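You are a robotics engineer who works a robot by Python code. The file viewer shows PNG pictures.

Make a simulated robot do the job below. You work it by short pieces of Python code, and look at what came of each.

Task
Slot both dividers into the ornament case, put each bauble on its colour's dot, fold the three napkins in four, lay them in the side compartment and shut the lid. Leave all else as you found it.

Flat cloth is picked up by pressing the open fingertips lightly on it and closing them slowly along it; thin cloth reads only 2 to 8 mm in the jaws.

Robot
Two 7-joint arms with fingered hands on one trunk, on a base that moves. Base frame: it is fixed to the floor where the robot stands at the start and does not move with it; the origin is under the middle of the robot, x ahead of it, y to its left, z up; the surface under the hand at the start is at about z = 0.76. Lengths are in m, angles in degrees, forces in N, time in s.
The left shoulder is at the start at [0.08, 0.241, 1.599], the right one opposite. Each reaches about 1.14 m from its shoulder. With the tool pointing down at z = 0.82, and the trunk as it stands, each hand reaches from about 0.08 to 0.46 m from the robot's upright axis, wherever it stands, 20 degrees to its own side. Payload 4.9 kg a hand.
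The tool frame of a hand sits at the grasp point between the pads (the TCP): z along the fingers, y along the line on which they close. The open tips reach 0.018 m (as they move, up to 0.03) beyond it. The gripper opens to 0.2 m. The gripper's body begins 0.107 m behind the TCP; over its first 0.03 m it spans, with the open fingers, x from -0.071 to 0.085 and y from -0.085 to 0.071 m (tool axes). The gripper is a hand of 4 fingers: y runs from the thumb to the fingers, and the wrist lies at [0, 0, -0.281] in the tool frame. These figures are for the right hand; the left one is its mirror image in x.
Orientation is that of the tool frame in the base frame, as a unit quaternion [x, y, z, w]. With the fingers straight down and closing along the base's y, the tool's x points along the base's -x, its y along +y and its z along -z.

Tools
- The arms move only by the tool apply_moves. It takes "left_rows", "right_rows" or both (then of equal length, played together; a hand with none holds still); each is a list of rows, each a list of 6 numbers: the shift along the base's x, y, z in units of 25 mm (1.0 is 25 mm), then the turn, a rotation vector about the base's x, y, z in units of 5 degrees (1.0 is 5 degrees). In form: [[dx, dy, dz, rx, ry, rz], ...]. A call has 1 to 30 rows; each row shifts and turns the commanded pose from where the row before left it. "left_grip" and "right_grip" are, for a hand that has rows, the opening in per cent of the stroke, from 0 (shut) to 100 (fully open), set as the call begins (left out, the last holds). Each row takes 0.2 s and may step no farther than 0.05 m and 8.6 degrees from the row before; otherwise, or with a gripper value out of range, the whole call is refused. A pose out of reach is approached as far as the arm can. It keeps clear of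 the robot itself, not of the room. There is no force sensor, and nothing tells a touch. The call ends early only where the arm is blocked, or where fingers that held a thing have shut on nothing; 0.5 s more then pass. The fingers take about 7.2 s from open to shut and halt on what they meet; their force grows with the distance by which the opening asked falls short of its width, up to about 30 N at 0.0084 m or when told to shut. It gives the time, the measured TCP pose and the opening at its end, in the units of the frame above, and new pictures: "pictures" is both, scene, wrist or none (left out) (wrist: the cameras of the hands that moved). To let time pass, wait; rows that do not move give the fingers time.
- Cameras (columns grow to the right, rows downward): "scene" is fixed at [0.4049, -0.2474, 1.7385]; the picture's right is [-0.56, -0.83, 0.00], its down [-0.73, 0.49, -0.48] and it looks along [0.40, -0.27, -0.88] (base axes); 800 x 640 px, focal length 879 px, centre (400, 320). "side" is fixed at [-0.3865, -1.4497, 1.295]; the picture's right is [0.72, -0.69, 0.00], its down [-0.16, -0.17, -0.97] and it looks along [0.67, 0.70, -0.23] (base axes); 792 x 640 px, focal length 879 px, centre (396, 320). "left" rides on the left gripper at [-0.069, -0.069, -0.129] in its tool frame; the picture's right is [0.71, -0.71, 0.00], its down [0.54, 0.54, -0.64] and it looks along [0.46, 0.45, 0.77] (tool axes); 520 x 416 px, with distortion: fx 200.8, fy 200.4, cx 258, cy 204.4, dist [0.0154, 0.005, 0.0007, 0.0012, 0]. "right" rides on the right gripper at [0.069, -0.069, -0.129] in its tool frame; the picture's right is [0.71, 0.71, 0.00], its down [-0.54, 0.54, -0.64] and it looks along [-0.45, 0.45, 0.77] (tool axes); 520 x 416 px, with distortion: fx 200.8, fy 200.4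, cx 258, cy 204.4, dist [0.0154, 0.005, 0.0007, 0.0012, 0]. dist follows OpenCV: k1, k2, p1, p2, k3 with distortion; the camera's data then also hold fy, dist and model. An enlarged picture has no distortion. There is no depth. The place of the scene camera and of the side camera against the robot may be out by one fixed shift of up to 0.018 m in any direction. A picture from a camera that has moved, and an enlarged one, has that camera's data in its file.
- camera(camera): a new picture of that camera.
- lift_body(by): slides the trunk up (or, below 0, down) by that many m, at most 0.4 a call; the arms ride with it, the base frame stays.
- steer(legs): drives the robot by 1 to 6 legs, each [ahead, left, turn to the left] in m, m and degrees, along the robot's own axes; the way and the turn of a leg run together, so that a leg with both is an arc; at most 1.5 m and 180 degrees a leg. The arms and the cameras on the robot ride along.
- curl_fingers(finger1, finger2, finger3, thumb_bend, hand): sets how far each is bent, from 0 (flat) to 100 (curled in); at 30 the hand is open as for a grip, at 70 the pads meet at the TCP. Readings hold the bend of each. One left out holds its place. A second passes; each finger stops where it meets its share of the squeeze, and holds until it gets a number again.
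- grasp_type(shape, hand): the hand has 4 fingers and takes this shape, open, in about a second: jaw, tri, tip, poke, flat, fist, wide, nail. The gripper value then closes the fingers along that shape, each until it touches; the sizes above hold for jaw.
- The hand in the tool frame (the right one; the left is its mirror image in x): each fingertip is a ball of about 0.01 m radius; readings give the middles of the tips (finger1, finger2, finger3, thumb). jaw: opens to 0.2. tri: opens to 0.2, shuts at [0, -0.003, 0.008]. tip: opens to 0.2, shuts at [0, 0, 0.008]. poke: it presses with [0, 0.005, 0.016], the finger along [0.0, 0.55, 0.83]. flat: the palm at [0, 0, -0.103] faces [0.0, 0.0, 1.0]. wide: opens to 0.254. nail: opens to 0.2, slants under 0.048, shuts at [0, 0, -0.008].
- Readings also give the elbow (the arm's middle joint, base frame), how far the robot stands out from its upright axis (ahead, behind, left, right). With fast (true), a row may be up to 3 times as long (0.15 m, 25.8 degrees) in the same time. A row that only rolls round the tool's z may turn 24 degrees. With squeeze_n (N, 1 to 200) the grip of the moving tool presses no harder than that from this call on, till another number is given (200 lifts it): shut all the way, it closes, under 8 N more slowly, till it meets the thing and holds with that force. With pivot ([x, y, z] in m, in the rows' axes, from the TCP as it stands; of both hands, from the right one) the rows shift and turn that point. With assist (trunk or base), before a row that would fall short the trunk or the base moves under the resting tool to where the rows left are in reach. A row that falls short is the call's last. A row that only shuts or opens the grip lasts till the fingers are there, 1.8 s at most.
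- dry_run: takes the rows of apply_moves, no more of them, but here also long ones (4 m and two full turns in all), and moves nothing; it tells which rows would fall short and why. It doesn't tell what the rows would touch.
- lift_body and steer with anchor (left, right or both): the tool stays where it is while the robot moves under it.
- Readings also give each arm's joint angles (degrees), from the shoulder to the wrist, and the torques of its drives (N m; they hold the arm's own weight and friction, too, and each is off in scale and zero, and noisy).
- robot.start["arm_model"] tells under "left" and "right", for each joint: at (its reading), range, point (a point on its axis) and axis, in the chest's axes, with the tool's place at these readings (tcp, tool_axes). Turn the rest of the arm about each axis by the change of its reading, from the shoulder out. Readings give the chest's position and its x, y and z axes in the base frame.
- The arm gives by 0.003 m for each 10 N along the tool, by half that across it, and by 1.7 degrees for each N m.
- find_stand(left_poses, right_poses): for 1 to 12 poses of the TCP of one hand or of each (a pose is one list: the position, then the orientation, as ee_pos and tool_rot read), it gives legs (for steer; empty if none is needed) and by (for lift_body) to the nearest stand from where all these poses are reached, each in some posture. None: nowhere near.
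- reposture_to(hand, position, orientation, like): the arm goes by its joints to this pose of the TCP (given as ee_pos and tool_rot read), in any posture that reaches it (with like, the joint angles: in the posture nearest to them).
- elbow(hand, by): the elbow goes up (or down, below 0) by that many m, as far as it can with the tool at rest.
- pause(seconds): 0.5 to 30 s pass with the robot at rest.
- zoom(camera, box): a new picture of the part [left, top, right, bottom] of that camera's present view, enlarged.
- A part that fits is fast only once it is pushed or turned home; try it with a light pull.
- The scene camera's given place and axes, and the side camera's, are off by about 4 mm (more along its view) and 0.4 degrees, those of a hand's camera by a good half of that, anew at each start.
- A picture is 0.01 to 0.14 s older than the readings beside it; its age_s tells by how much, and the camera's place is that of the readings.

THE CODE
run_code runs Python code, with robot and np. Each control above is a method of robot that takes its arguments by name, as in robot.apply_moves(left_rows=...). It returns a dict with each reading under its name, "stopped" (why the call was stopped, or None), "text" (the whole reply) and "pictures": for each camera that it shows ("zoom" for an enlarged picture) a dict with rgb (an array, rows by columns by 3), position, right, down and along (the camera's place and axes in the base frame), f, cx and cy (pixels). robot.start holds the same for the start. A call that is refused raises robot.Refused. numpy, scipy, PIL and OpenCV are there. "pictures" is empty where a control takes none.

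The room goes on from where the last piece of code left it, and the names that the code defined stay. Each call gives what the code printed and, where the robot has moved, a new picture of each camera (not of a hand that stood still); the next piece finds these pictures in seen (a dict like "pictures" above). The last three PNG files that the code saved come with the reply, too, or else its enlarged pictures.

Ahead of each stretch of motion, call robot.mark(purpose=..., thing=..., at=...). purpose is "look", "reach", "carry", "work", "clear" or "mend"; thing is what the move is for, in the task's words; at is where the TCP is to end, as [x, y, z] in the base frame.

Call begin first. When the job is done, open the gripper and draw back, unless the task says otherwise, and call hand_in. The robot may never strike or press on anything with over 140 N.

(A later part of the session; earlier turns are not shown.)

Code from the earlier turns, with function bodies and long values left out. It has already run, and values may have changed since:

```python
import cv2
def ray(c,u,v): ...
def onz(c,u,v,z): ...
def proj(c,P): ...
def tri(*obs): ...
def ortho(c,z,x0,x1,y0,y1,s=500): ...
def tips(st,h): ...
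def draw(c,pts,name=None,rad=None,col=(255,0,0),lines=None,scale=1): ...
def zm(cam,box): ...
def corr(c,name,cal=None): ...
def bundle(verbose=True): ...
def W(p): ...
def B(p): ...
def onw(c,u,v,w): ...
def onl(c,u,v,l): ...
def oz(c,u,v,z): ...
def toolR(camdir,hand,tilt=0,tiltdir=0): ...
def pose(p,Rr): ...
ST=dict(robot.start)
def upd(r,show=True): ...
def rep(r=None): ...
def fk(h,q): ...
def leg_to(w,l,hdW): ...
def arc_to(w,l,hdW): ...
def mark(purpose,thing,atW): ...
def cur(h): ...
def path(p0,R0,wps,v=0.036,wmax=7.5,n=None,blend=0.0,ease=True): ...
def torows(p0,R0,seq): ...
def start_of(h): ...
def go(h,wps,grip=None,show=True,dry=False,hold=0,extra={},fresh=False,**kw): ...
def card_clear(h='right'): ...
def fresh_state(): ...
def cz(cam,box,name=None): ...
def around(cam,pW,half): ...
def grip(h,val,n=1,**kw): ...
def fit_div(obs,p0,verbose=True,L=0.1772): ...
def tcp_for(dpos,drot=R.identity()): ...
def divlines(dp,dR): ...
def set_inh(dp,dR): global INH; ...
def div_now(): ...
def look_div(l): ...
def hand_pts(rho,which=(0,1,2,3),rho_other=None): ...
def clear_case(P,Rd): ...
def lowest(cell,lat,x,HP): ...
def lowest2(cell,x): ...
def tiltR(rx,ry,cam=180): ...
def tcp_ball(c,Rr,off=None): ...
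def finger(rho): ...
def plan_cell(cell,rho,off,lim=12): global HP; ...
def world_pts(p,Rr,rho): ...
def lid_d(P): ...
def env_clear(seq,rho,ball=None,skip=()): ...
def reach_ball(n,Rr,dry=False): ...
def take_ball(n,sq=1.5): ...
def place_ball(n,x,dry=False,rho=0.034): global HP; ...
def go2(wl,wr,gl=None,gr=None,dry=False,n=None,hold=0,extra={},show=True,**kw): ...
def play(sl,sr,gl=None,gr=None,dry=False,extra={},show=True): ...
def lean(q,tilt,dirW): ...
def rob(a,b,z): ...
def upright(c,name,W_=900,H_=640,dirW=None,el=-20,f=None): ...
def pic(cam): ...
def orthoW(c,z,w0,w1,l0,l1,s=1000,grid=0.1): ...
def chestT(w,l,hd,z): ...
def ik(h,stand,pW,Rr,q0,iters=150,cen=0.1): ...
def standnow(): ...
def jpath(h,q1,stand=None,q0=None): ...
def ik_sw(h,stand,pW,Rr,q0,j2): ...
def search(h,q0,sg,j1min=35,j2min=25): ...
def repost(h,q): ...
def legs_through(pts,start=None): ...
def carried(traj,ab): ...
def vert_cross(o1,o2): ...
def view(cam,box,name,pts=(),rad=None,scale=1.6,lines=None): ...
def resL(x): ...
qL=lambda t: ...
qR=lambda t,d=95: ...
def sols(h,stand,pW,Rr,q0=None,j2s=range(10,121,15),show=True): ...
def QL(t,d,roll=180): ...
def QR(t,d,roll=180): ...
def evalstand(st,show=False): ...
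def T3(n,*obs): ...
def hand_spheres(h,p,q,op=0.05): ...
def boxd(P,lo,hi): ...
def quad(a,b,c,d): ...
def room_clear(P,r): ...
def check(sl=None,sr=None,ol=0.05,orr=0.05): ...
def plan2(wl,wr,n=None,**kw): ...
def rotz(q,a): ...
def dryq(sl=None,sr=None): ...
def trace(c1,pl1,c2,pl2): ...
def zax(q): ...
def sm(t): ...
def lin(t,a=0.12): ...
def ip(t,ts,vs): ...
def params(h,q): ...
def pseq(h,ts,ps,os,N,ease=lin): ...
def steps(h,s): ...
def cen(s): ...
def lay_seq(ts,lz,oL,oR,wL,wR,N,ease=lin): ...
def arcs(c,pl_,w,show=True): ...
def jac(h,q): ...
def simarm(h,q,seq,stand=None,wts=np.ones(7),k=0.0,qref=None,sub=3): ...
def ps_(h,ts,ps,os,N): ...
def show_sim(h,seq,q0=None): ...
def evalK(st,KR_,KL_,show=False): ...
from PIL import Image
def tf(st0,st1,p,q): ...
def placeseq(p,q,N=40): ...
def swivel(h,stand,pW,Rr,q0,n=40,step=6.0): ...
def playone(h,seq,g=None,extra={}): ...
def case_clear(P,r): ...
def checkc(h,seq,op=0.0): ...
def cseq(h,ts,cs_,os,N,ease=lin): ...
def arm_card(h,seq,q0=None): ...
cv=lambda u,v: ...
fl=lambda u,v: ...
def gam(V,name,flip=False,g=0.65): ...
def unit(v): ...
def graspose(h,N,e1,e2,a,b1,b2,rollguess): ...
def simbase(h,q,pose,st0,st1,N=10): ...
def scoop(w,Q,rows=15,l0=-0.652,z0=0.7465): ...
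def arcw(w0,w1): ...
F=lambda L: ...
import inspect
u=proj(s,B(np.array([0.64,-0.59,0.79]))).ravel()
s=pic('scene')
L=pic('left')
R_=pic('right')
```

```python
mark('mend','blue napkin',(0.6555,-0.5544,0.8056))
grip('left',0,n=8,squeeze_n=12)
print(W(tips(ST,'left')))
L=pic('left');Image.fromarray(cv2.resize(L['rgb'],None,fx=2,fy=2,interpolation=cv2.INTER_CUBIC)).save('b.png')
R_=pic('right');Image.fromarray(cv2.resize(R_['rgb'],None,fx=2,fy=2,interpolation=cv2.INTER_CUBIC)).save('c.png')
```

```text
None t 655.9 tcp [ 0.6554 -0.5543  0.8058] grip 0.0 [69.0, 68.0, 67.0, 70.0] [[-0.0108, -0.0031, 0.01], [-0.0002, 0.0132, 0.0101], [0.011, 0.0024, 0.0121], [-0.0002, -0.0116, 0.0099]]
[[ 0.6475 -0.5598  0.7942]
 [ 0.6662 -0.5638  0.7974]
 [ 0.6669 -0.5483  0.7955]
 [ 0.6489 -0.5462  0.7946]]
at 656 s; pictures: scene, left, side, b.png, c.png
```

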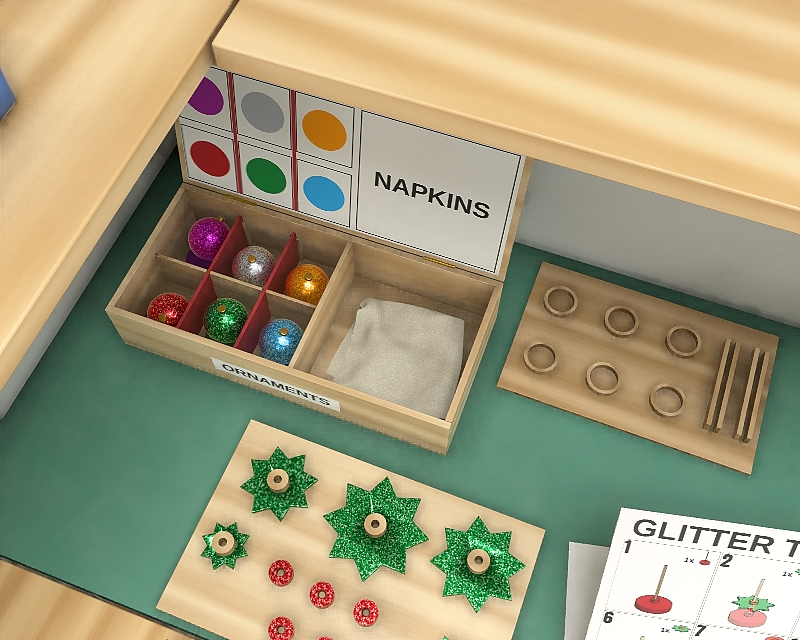

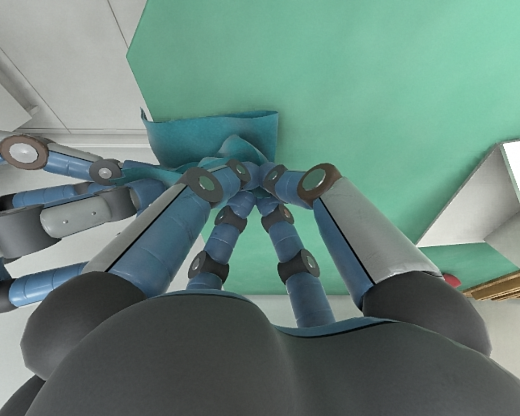

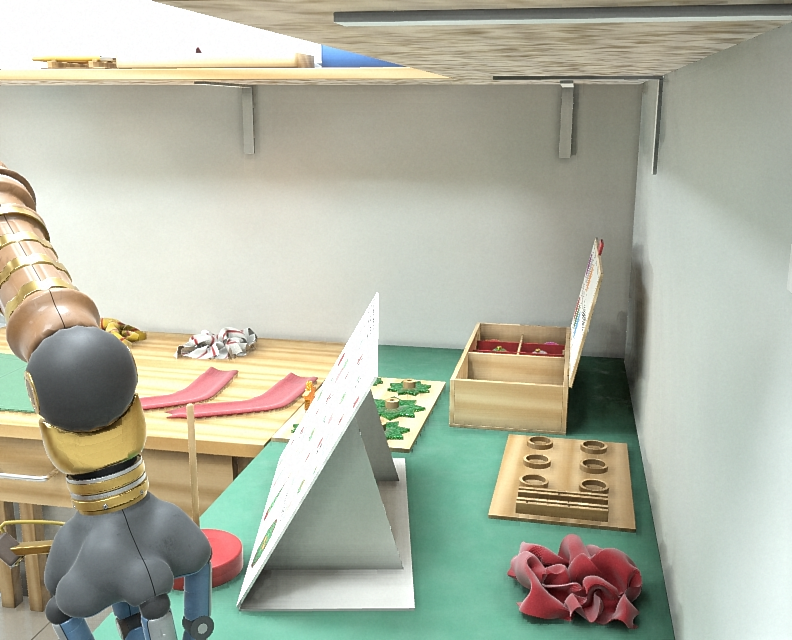

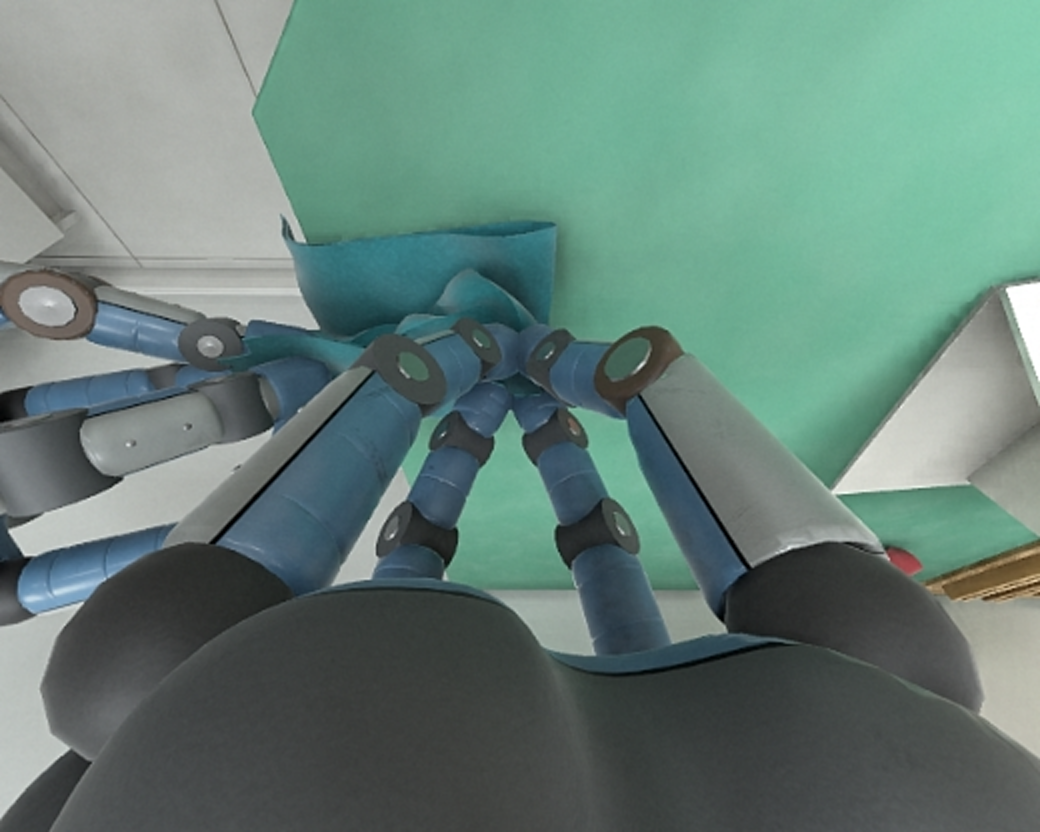

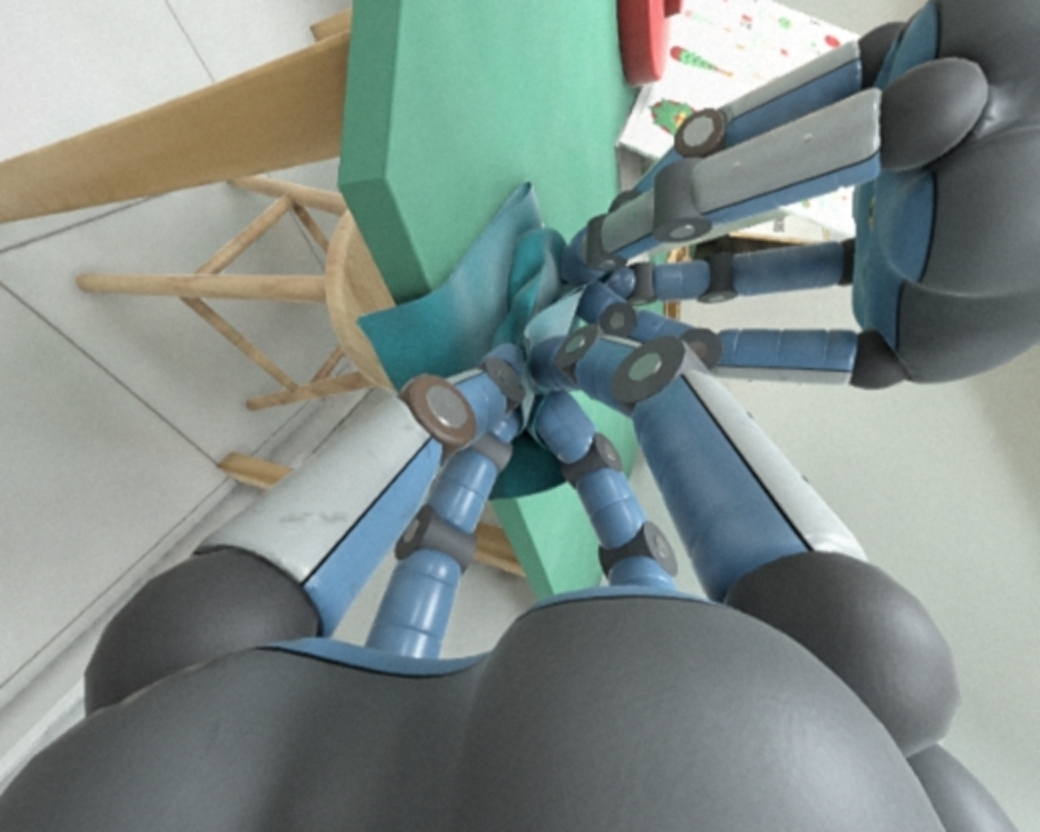

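```python
V=view('left',[185,105,325,217],'a.png',scale=1.8);gam(V,'a.png')
V2=view('right',[225,85,365,197],'b.png',scale=1.8);gam(V2,'b.png')
```

```text
at 656 s; pictures: a.png, b.png
```

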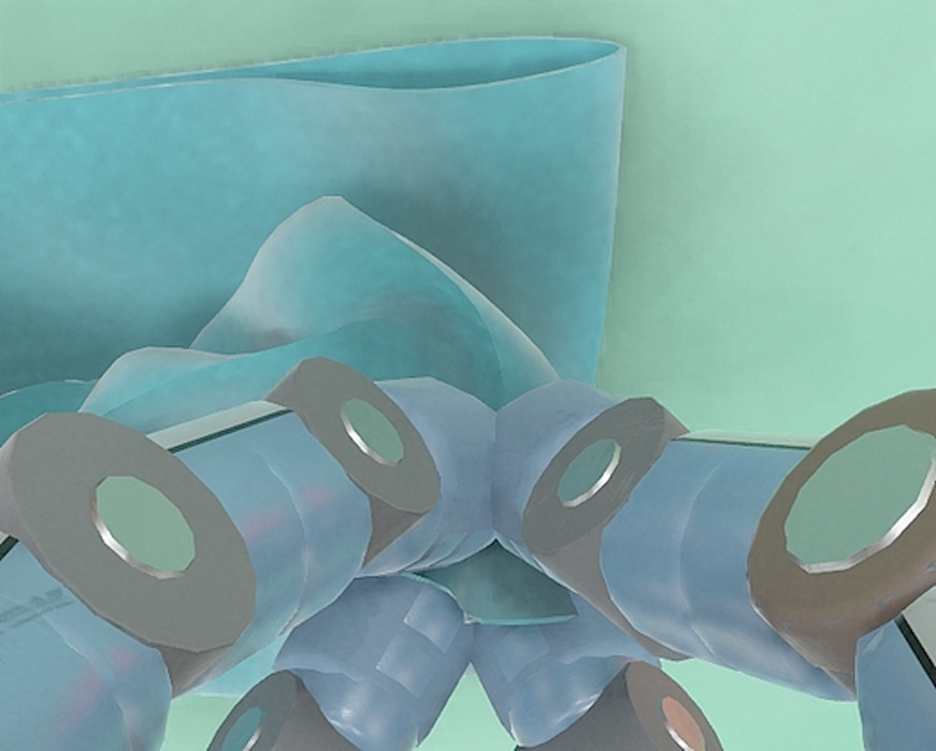

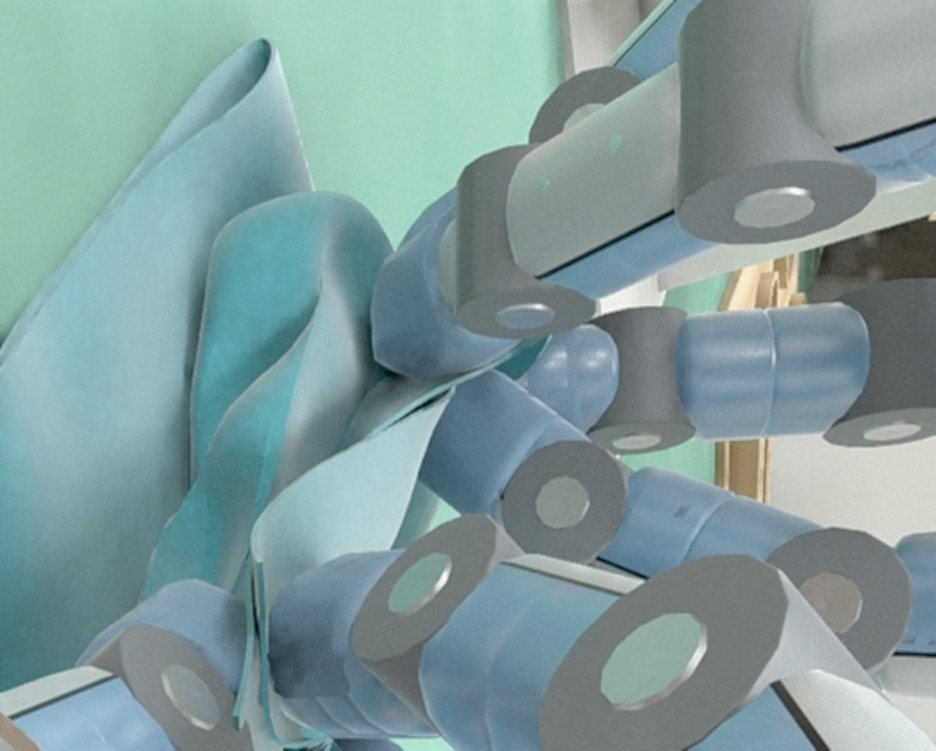

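```python
sl=cseq('left',[0,0.5,1],[(0.638,-0.553,0.797),(0.622,-0.552,0.786)],[(32,0,180),(52,0,180)],8)
sr=[start_of('right')]*len(sl)
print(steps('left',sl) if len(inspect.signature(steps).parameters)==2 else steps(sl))
print(check(sl,sr,0,0))
```

```text
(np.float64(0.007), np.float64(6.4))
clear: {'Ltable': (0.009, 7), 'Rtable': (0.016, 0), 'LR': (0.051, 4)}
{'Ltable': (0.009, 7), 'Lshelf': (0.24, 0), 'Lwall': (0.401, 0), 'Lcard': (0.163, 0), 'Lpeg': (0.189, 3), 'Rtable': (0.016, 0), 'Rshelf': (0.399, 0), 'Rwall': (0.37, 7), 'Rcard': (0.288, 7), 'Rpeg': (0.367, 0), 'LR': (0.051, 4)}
at 656 s; pictures: none, as the robot has not moved
```

```python
mark('work','blue napkin',sl[-1][0])
playone('left',sl)
V=view('left',[125,70,365,262],'a.png',scale=1.8);gam(V,'a.png')
V2=view('right',[165,50,405,242],'b.png',scale=1.8);gam(V2,'b.png')
```

```text
ok t 658.0 left tcp [ 0.6171 -0.5543  0.7924] err mm [ 1.5 -2.3  1.5] grip 0.0 elbow [ 0.05  -0.372  1.107] q [75.1, 54.0, -132.1, 113.4, -6.9, -36.0, 15.1] chest 1.3919
at 658 s; pictures: scene, left, side, a.png, b.png
```

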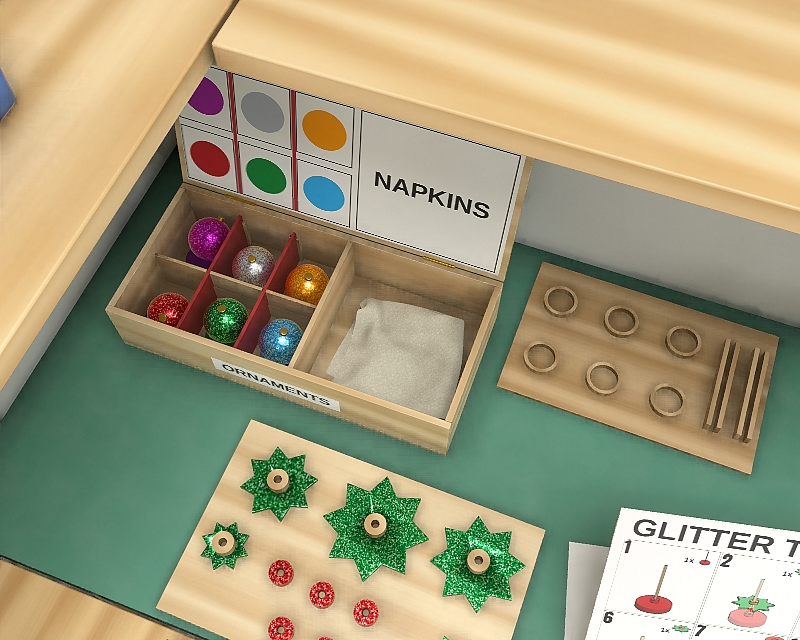

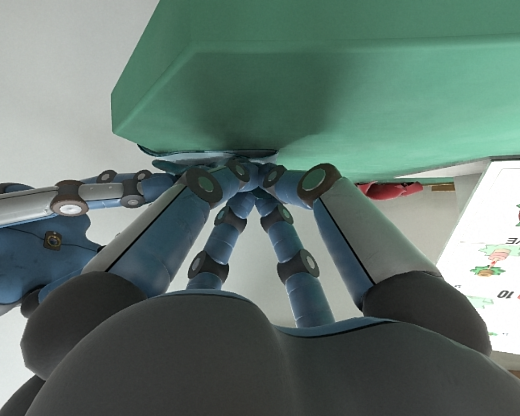

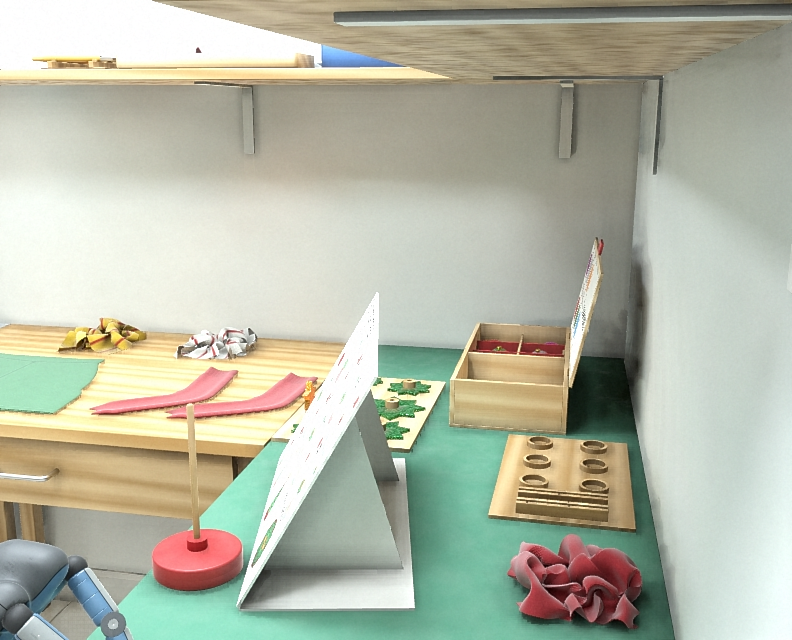

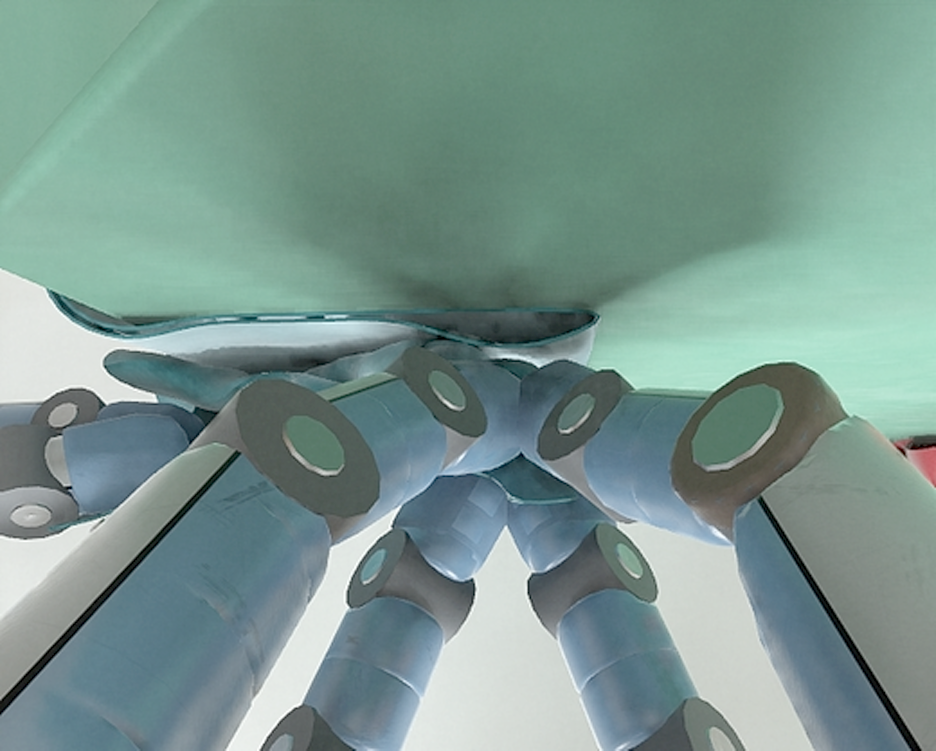

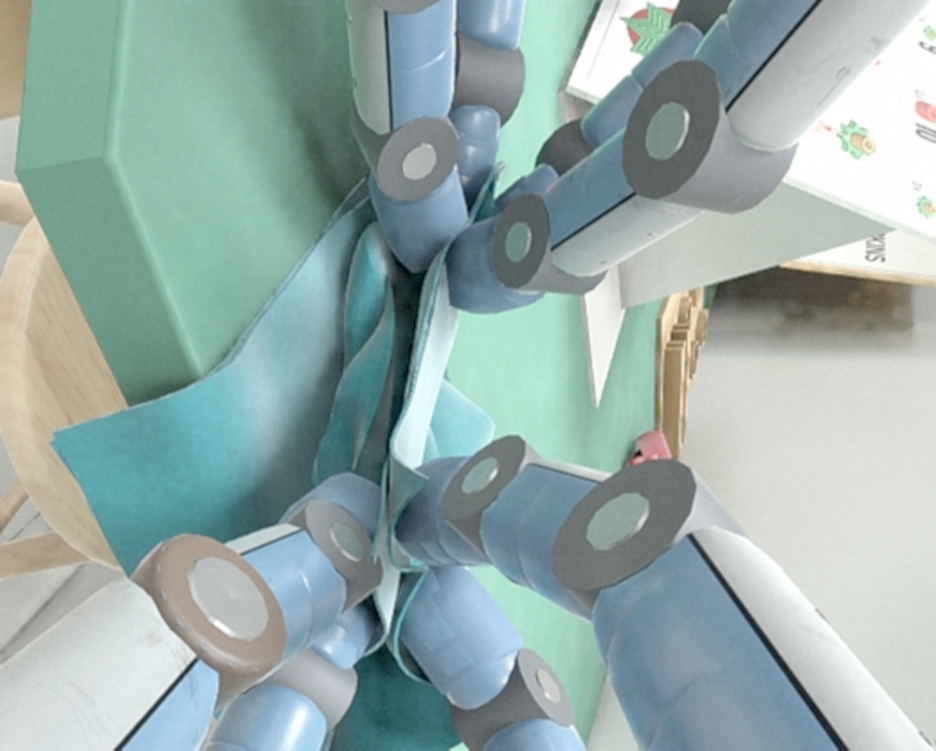

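```python
for uv in [(162,236),(200,213),(278,112),(141,108),(150,121),(273,200),(235,135)]:
    print(uv,[np.round(oz(L,*uv,z),3) for z in (0.762,0.775)] )
Image.fromarray(orthoW(L,0.765,0.55,0.85,-0.72,-0.48,s=2500,grid=0.05)).save('a.png')
```

```text
(162, 236) [array([ 0.796, -0.697,  0.762]), array([ 0.775, -0.685,  0.775])]
(200, 213) [array([ 0.74 , -0.628,  0.762]), array([ 0.723, -0.622,  0.775])]
(278, 112) [array([ 0.612, -0.539,  0.762]), array([ 0.606, -0.54 ,  0.775])]
(141, 108) [array([ 0.609, -0.643,  0.762]), array([ 0.603, -0.635,  0.775])]
(150, 121) [array([ 0.619, -0.64 ,  0.762]), array([ 0.613, -0.633,  0.775])]
(273, 200) [array([ 0.715, -0.538,  0.762]), array([ 0.7  , -0.539,  0.775])]
(235, 135) [array([ 0.632, -0.574,  0.762]), array([ 0.624, -0.572,  0.775])]
at 658 s; pictures: a.png
```

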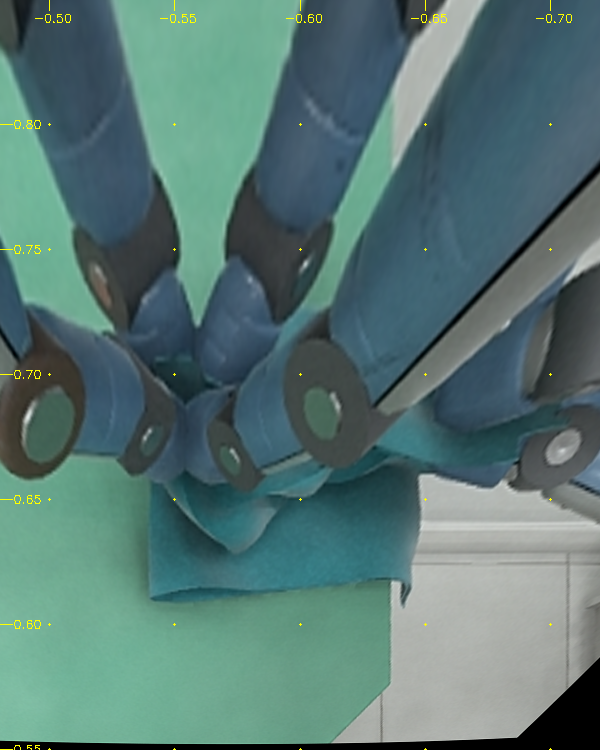

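```python
print(cen(start_of('right')),params('right',start_of('right')[1]))
N=14
sl=cseq('left',[0,0.3,0.65,1],[(0.665,-0.553,0.845),(0.735,-0.553,0.888),(0.795,-0.553,0.888)],[(42,0,180),(32,0,180),(24,0,180)],N)
sr=cseq('right',[0,0.3,0.65,1],[(0.688,-0.649,0.83),(0.745,-0.649,0.864),(0.797,-0.649,0.862)],[(72,87,52),(80,87,18),(85,87,-10)],N)
print(steps('left',sl),steps('right',sr),[round(float(np.linalg.norm(cen(a)-cen(b))),3) for a,b in zip(sl,sr)])
check(sl,sr,0,0)
play(sl,sr,dry=True)
```

```text
[ 0.6584 -0.6488  0.7926] (np.float64(64.99999999999999), np.float64(87.00000000000001), np.float64(78.0))
(np.float64(0.021), np.float64(2.7)) (np.float64(0.017), np.float64(8.4)) [0.103, 0.102, 0.101, 0.1, 0.1, 0.1, 0.1, 0.1, 0.099, 0.099, 0.099, 0.099, 0.099, 0.099]
clear: {'Ltable': (0.015, 0), 'Rtable': (0.019, 0), 'LR': (0.056, 0)}
14 every row is in reach
left fingertips at the last pose, as now bent (base frame): [[-0.006, -0.968, 0.883], [0.0, -0.983, 0.89], [0.013, -0.976, 0.889], [0.006, -0.96, 0.883]]
right fingertips at the last pose, as now bent (base frame): [[-0.066, -1.039, 0.865], [-0.073, -1.04, 0.845], [-0.076, -1.02, 0.852], [-0.075, -1.023, 0.865]]
at 658 s; pictures: scene, side
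```

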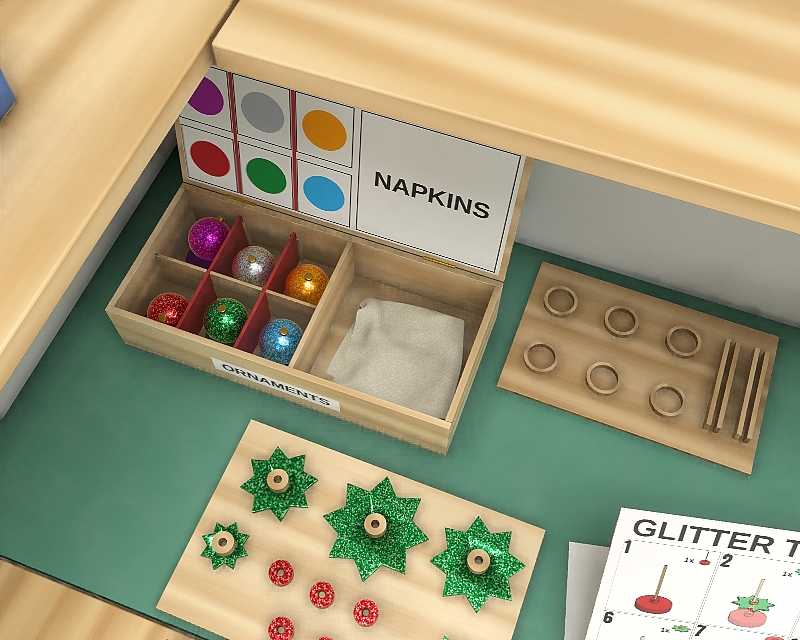

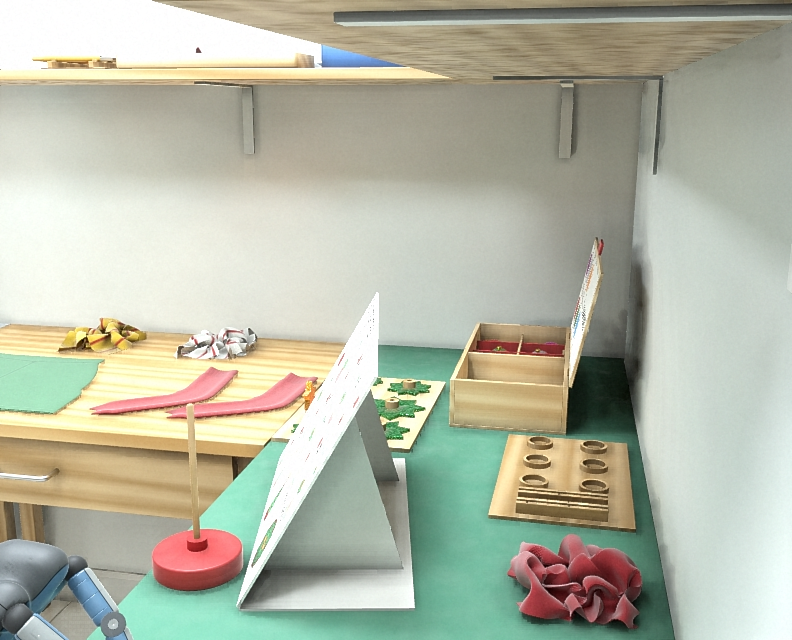

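```python
mark('mend','blue napkin',sl[-1][0])
play(sl,sr)
L=pic('left');R_=pic('right')
V=view('left',[100,20,420,276],'a.png',scale=1.8);gam(V,'a.png')
V2=view('right',[100,20,420,276],'b.png',scale=1.8);gam(V2,'b.png')
```

```text
ok t 661.4 chest 1.3918
  left tcp [ 0.7939 -0.5547  0.895 ] err mm [ 2.2 -1.7 -0.3] rot 0.4 grip 0.0 elbow [ 0.341 -0.35   1.291] q [33.4, 78.7, -109.5, 95.0, 58.1, -53.6, 0.9]
  right tcp [ 0.7971 -0.6567  0.8632] err mm [0.6 0.2 0.5] rot 0.0 grip 0.0 elbow [ 0.404 -1.106  0.951] q [4.8, 5.8, -0.9, 81.4, 86.1, -62.7, 54.2]
at 661 s; pictures: scene, right, left, side, a.png, b.png
```

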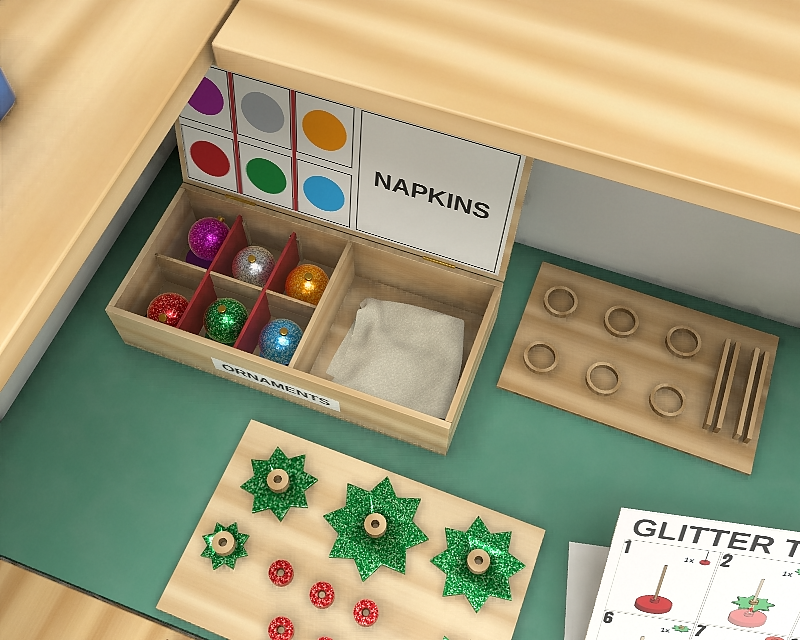

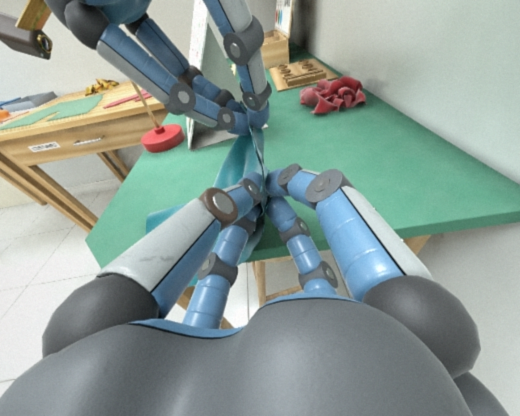

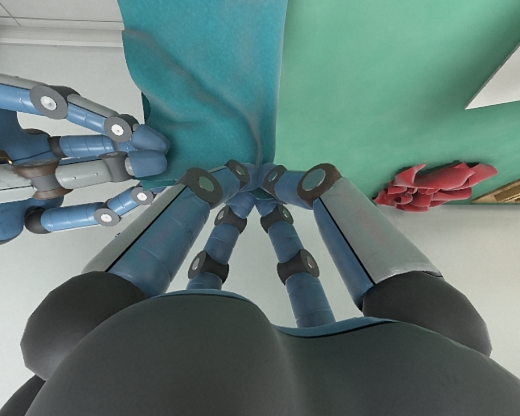

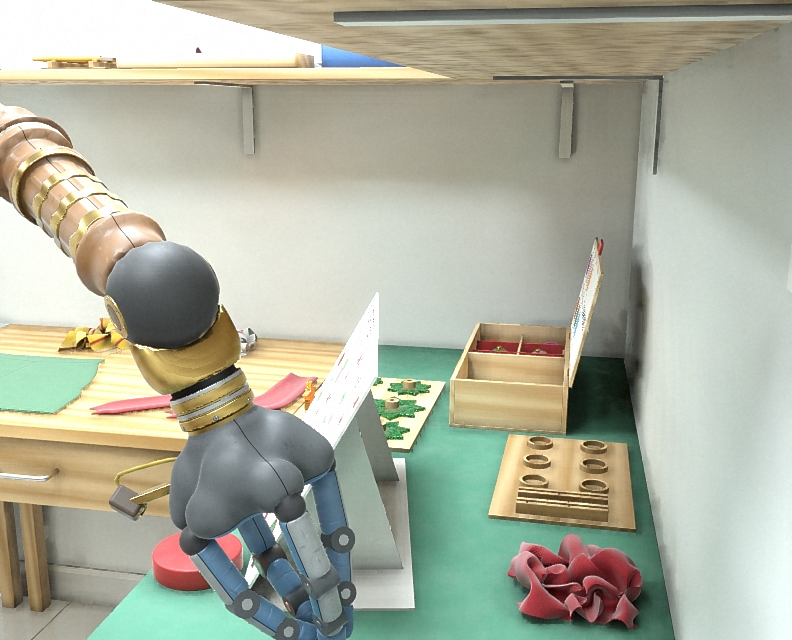

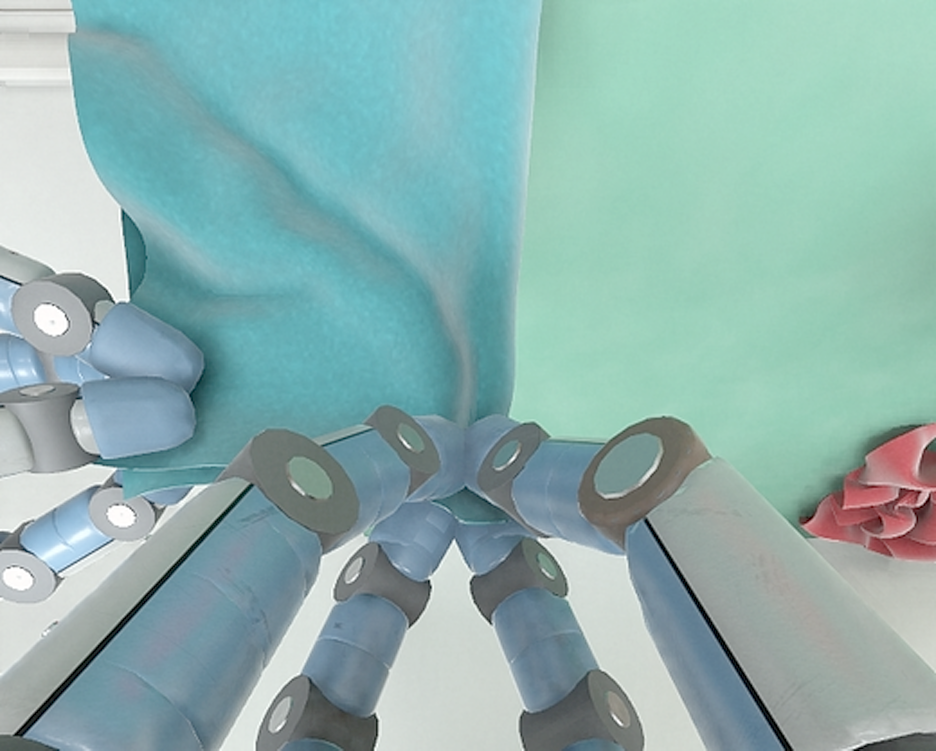

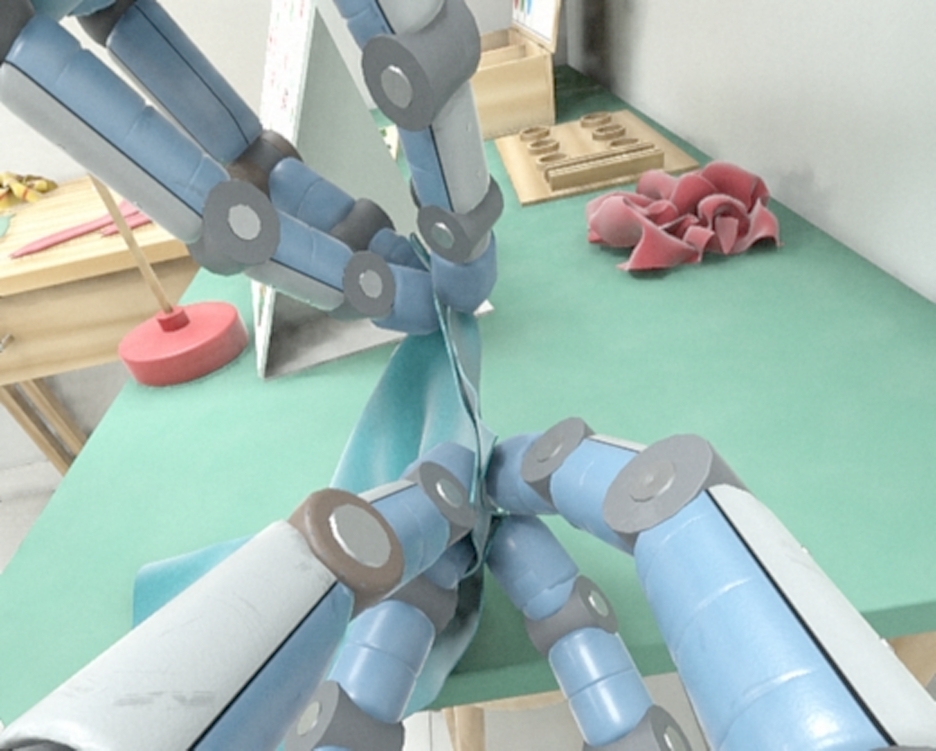

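```python
print(oz(V2,135,570,0.768), oz(V2,135,575,0.762))
for uv in [(247,537),(300,515),(335,480),(360,415),(400,345)]: print(uv,onl(V2,*uv,-0.54).round(3))
V3=view('right',[130,180,260,284],'a.png',scale=1.8);gam(V3,'a.png')
Image.fromarray(orthoW(L,0.765,0.60,0.90,-0.72,-0.48,s=2500,grid=0.05)).save('b.png')
```

```text
[ 0.609  -0.5483  0.768 ] [ 0.6045 -0.5456  0.762 ]
(247, 537) [ 0.671 -0.54   0.77 ]
(300, 515) [ 0.704 -0.54   0.778]
(335, 480) [ 0.729 -0.54   0.796]
(360, 415) [ 0.752 -0.54   0.83 ]
(400, 345) [ 0.779 -0.54   0.859]
at 661 s; pictures: a.png, b.png
```

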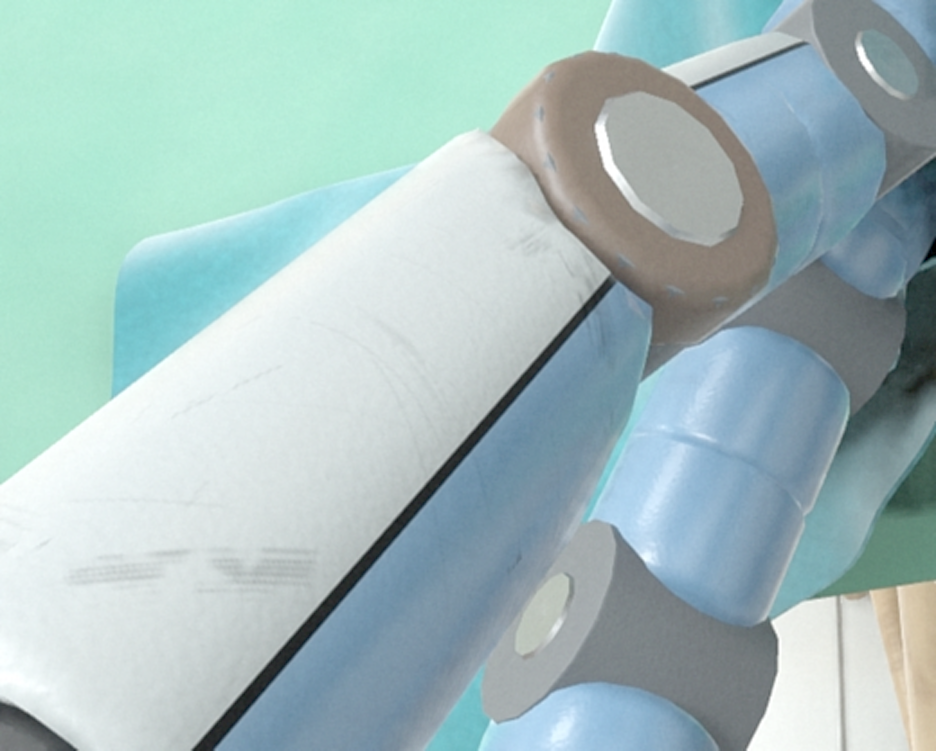

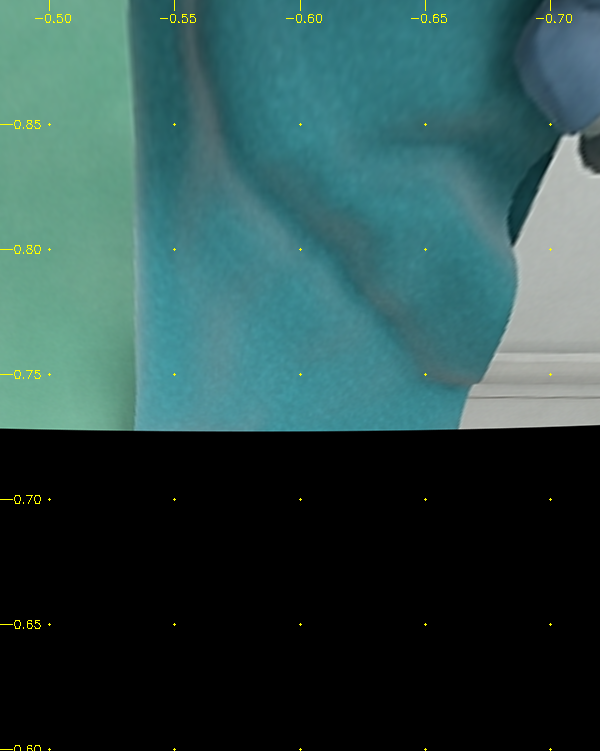

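```python
N=21
ts=[0,0.22,0.42,0.6,0.8,1]
sl=cseq('left',ts,[(0.797,-0.552,0.85),(0.775,-0.552,0.822),(0.732,-0.552,0.812),(0.675,-0.552,0.803),(0.624,-0.552,0.787)],[(34,0,180),(44,0,180),(48,0,180),(51,0,180),(52,0,180)],N)
sr=cseq('right',ts,[(0.803,-0.650,0.838),(0.787,-0.650,0.818),(0.748,-0.650,0.811),(0.694,-0.650,0.803),(0.645,-0.650,0.792)],[(80,87,22),(73,87,52),(68,87,70),(65,87,76),(65,87,78)],N)
print(steps('left',sl),steps('right',sr),[round(float(np.linalg.norm(cen(a)-cen(b))),3) for a,b in zip(sl,sr)])
c=check(sl,sr,0,0)
ok=dryq(sl,sr)
if ok and min(v[0] for v in c.values())>0.005:
    mark('work','blue napkin',sl[-1][0])
    play(sl,sr)
    L=pic('left');R_=pic('right')
    V=view('left',[125,70,365,262],'a.png',scale=1.8);gam(V,'a.png')
    V2=view('right',[165,50,405,242],'b.png',scale=1.8);gam(V2,'b.png')
```

```text
(np.float64(0.016), np.float64(3.0)) (np.float64(0.015), np.float64(8.8)) [0.099, 0.099, 0.099, 0.099, 0.099, 0.099, 0.099, 0.099, 0.099, 0.099, 0.099, 0.099, 0.099, 0.1, 0.1, 0.1, 0.1, 0.1, 0.1, 0.1, 0.1]
clear: {'Ltable': (0.01, 20), 'Rtable': (0.016, 20), 'LR': (0.051, 19)}
21 every row is in reach
Traceback (most recent call last):
  File "code269", line 10, in <module>
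    play(sl,sr)
    ~~~~^^^^^^^
  File "code50", line 15, in play
    r=upd(robot.apply_moves(**a),False)
          ~~~~~~~~~~~~~~~~~^^^^^
Refused: row 7 steps farther than a row can; nothing moved
at 661 s; pictures: scene, side
```

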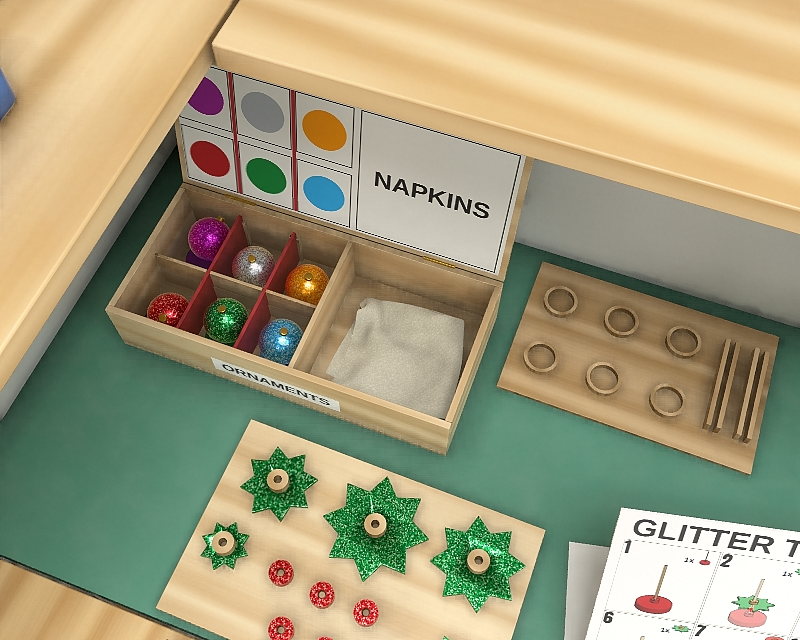

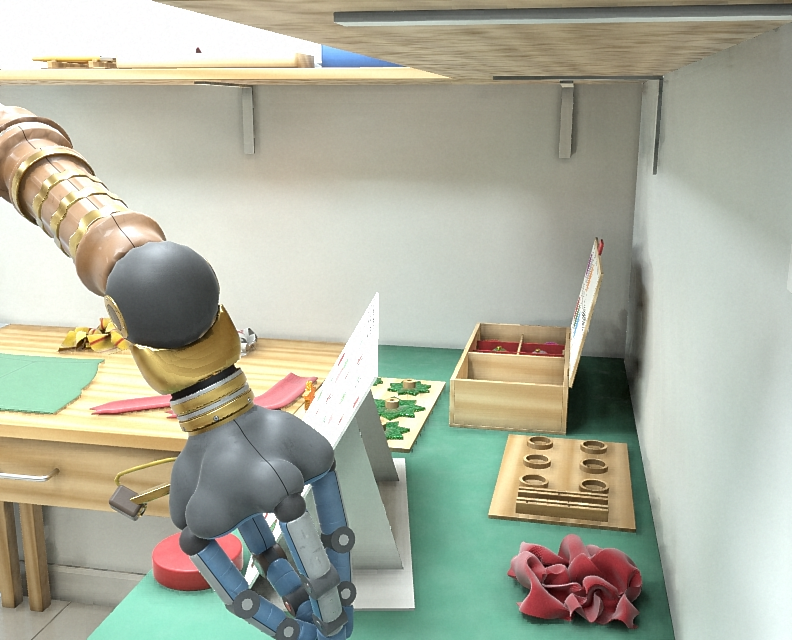

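```python
N=23
sl=cseq('left',ts,[(0.797,-0.552,0.85),(0.775,-0.552,0.822),(0.732,-0.552,0.812),(0.675,-0.552,0.803),(0.624,-0.552,0.787)],[(34,0,180),(44,0,180),(48,0,180),(51,0,180),(52,0,180)],N)
sr=cseq('right',ts,[(0.803,-0.650,0.838),(0.787,-0.650,0.818),(0.748,-0.650,0.811),(0.694,-0.650,0.803),(0.645,-0.650,0.792)],[(80,87,22),(73,87,52),(68,87,70),(65,87,76),(65,87,78)],N)
print(steps('left',sl),steps('right',sr))
mark('work','blue napkin',sl[-1][0])
play(sl,sr)
L=pic('left');R_=pic('right')
V=view('left',[125,70,365,262],'a.png',scale=1.8);gam(V,'a.png')
V2=view('right',[165,50,405,242],'b.png',scale=1.8);gam(V2,'b.png')
```

```text
(np.float64(0.015), np.float64(2.8)) (np.float64(0.014), np.float64(8.1))
ok t 666.4 chest 1.3921
  left tcp [ 0.6189 -0.5525  0.7916] err mm [ 1.2 -0.5 -0.3] rot 0.2 grip 0.0 elbow [ 0.051 -0.371  1.107] q [74.8, 54.0, -131.9, 113.1, -6.5, -35.9, 15.2]
  right tcp [ 0.6442 -0.6571  0.7948] err mm [-0.4  0.1 -0.6] rot 0.3 grip 0.0 elbow [ 0.292 -1.151  0.944] q [0.8, -9.6, -7.9, 101.1, 57.5, -57.1, -13.2]
at 666 s; pictures: scene, right, left, side, a.png, b.png
```

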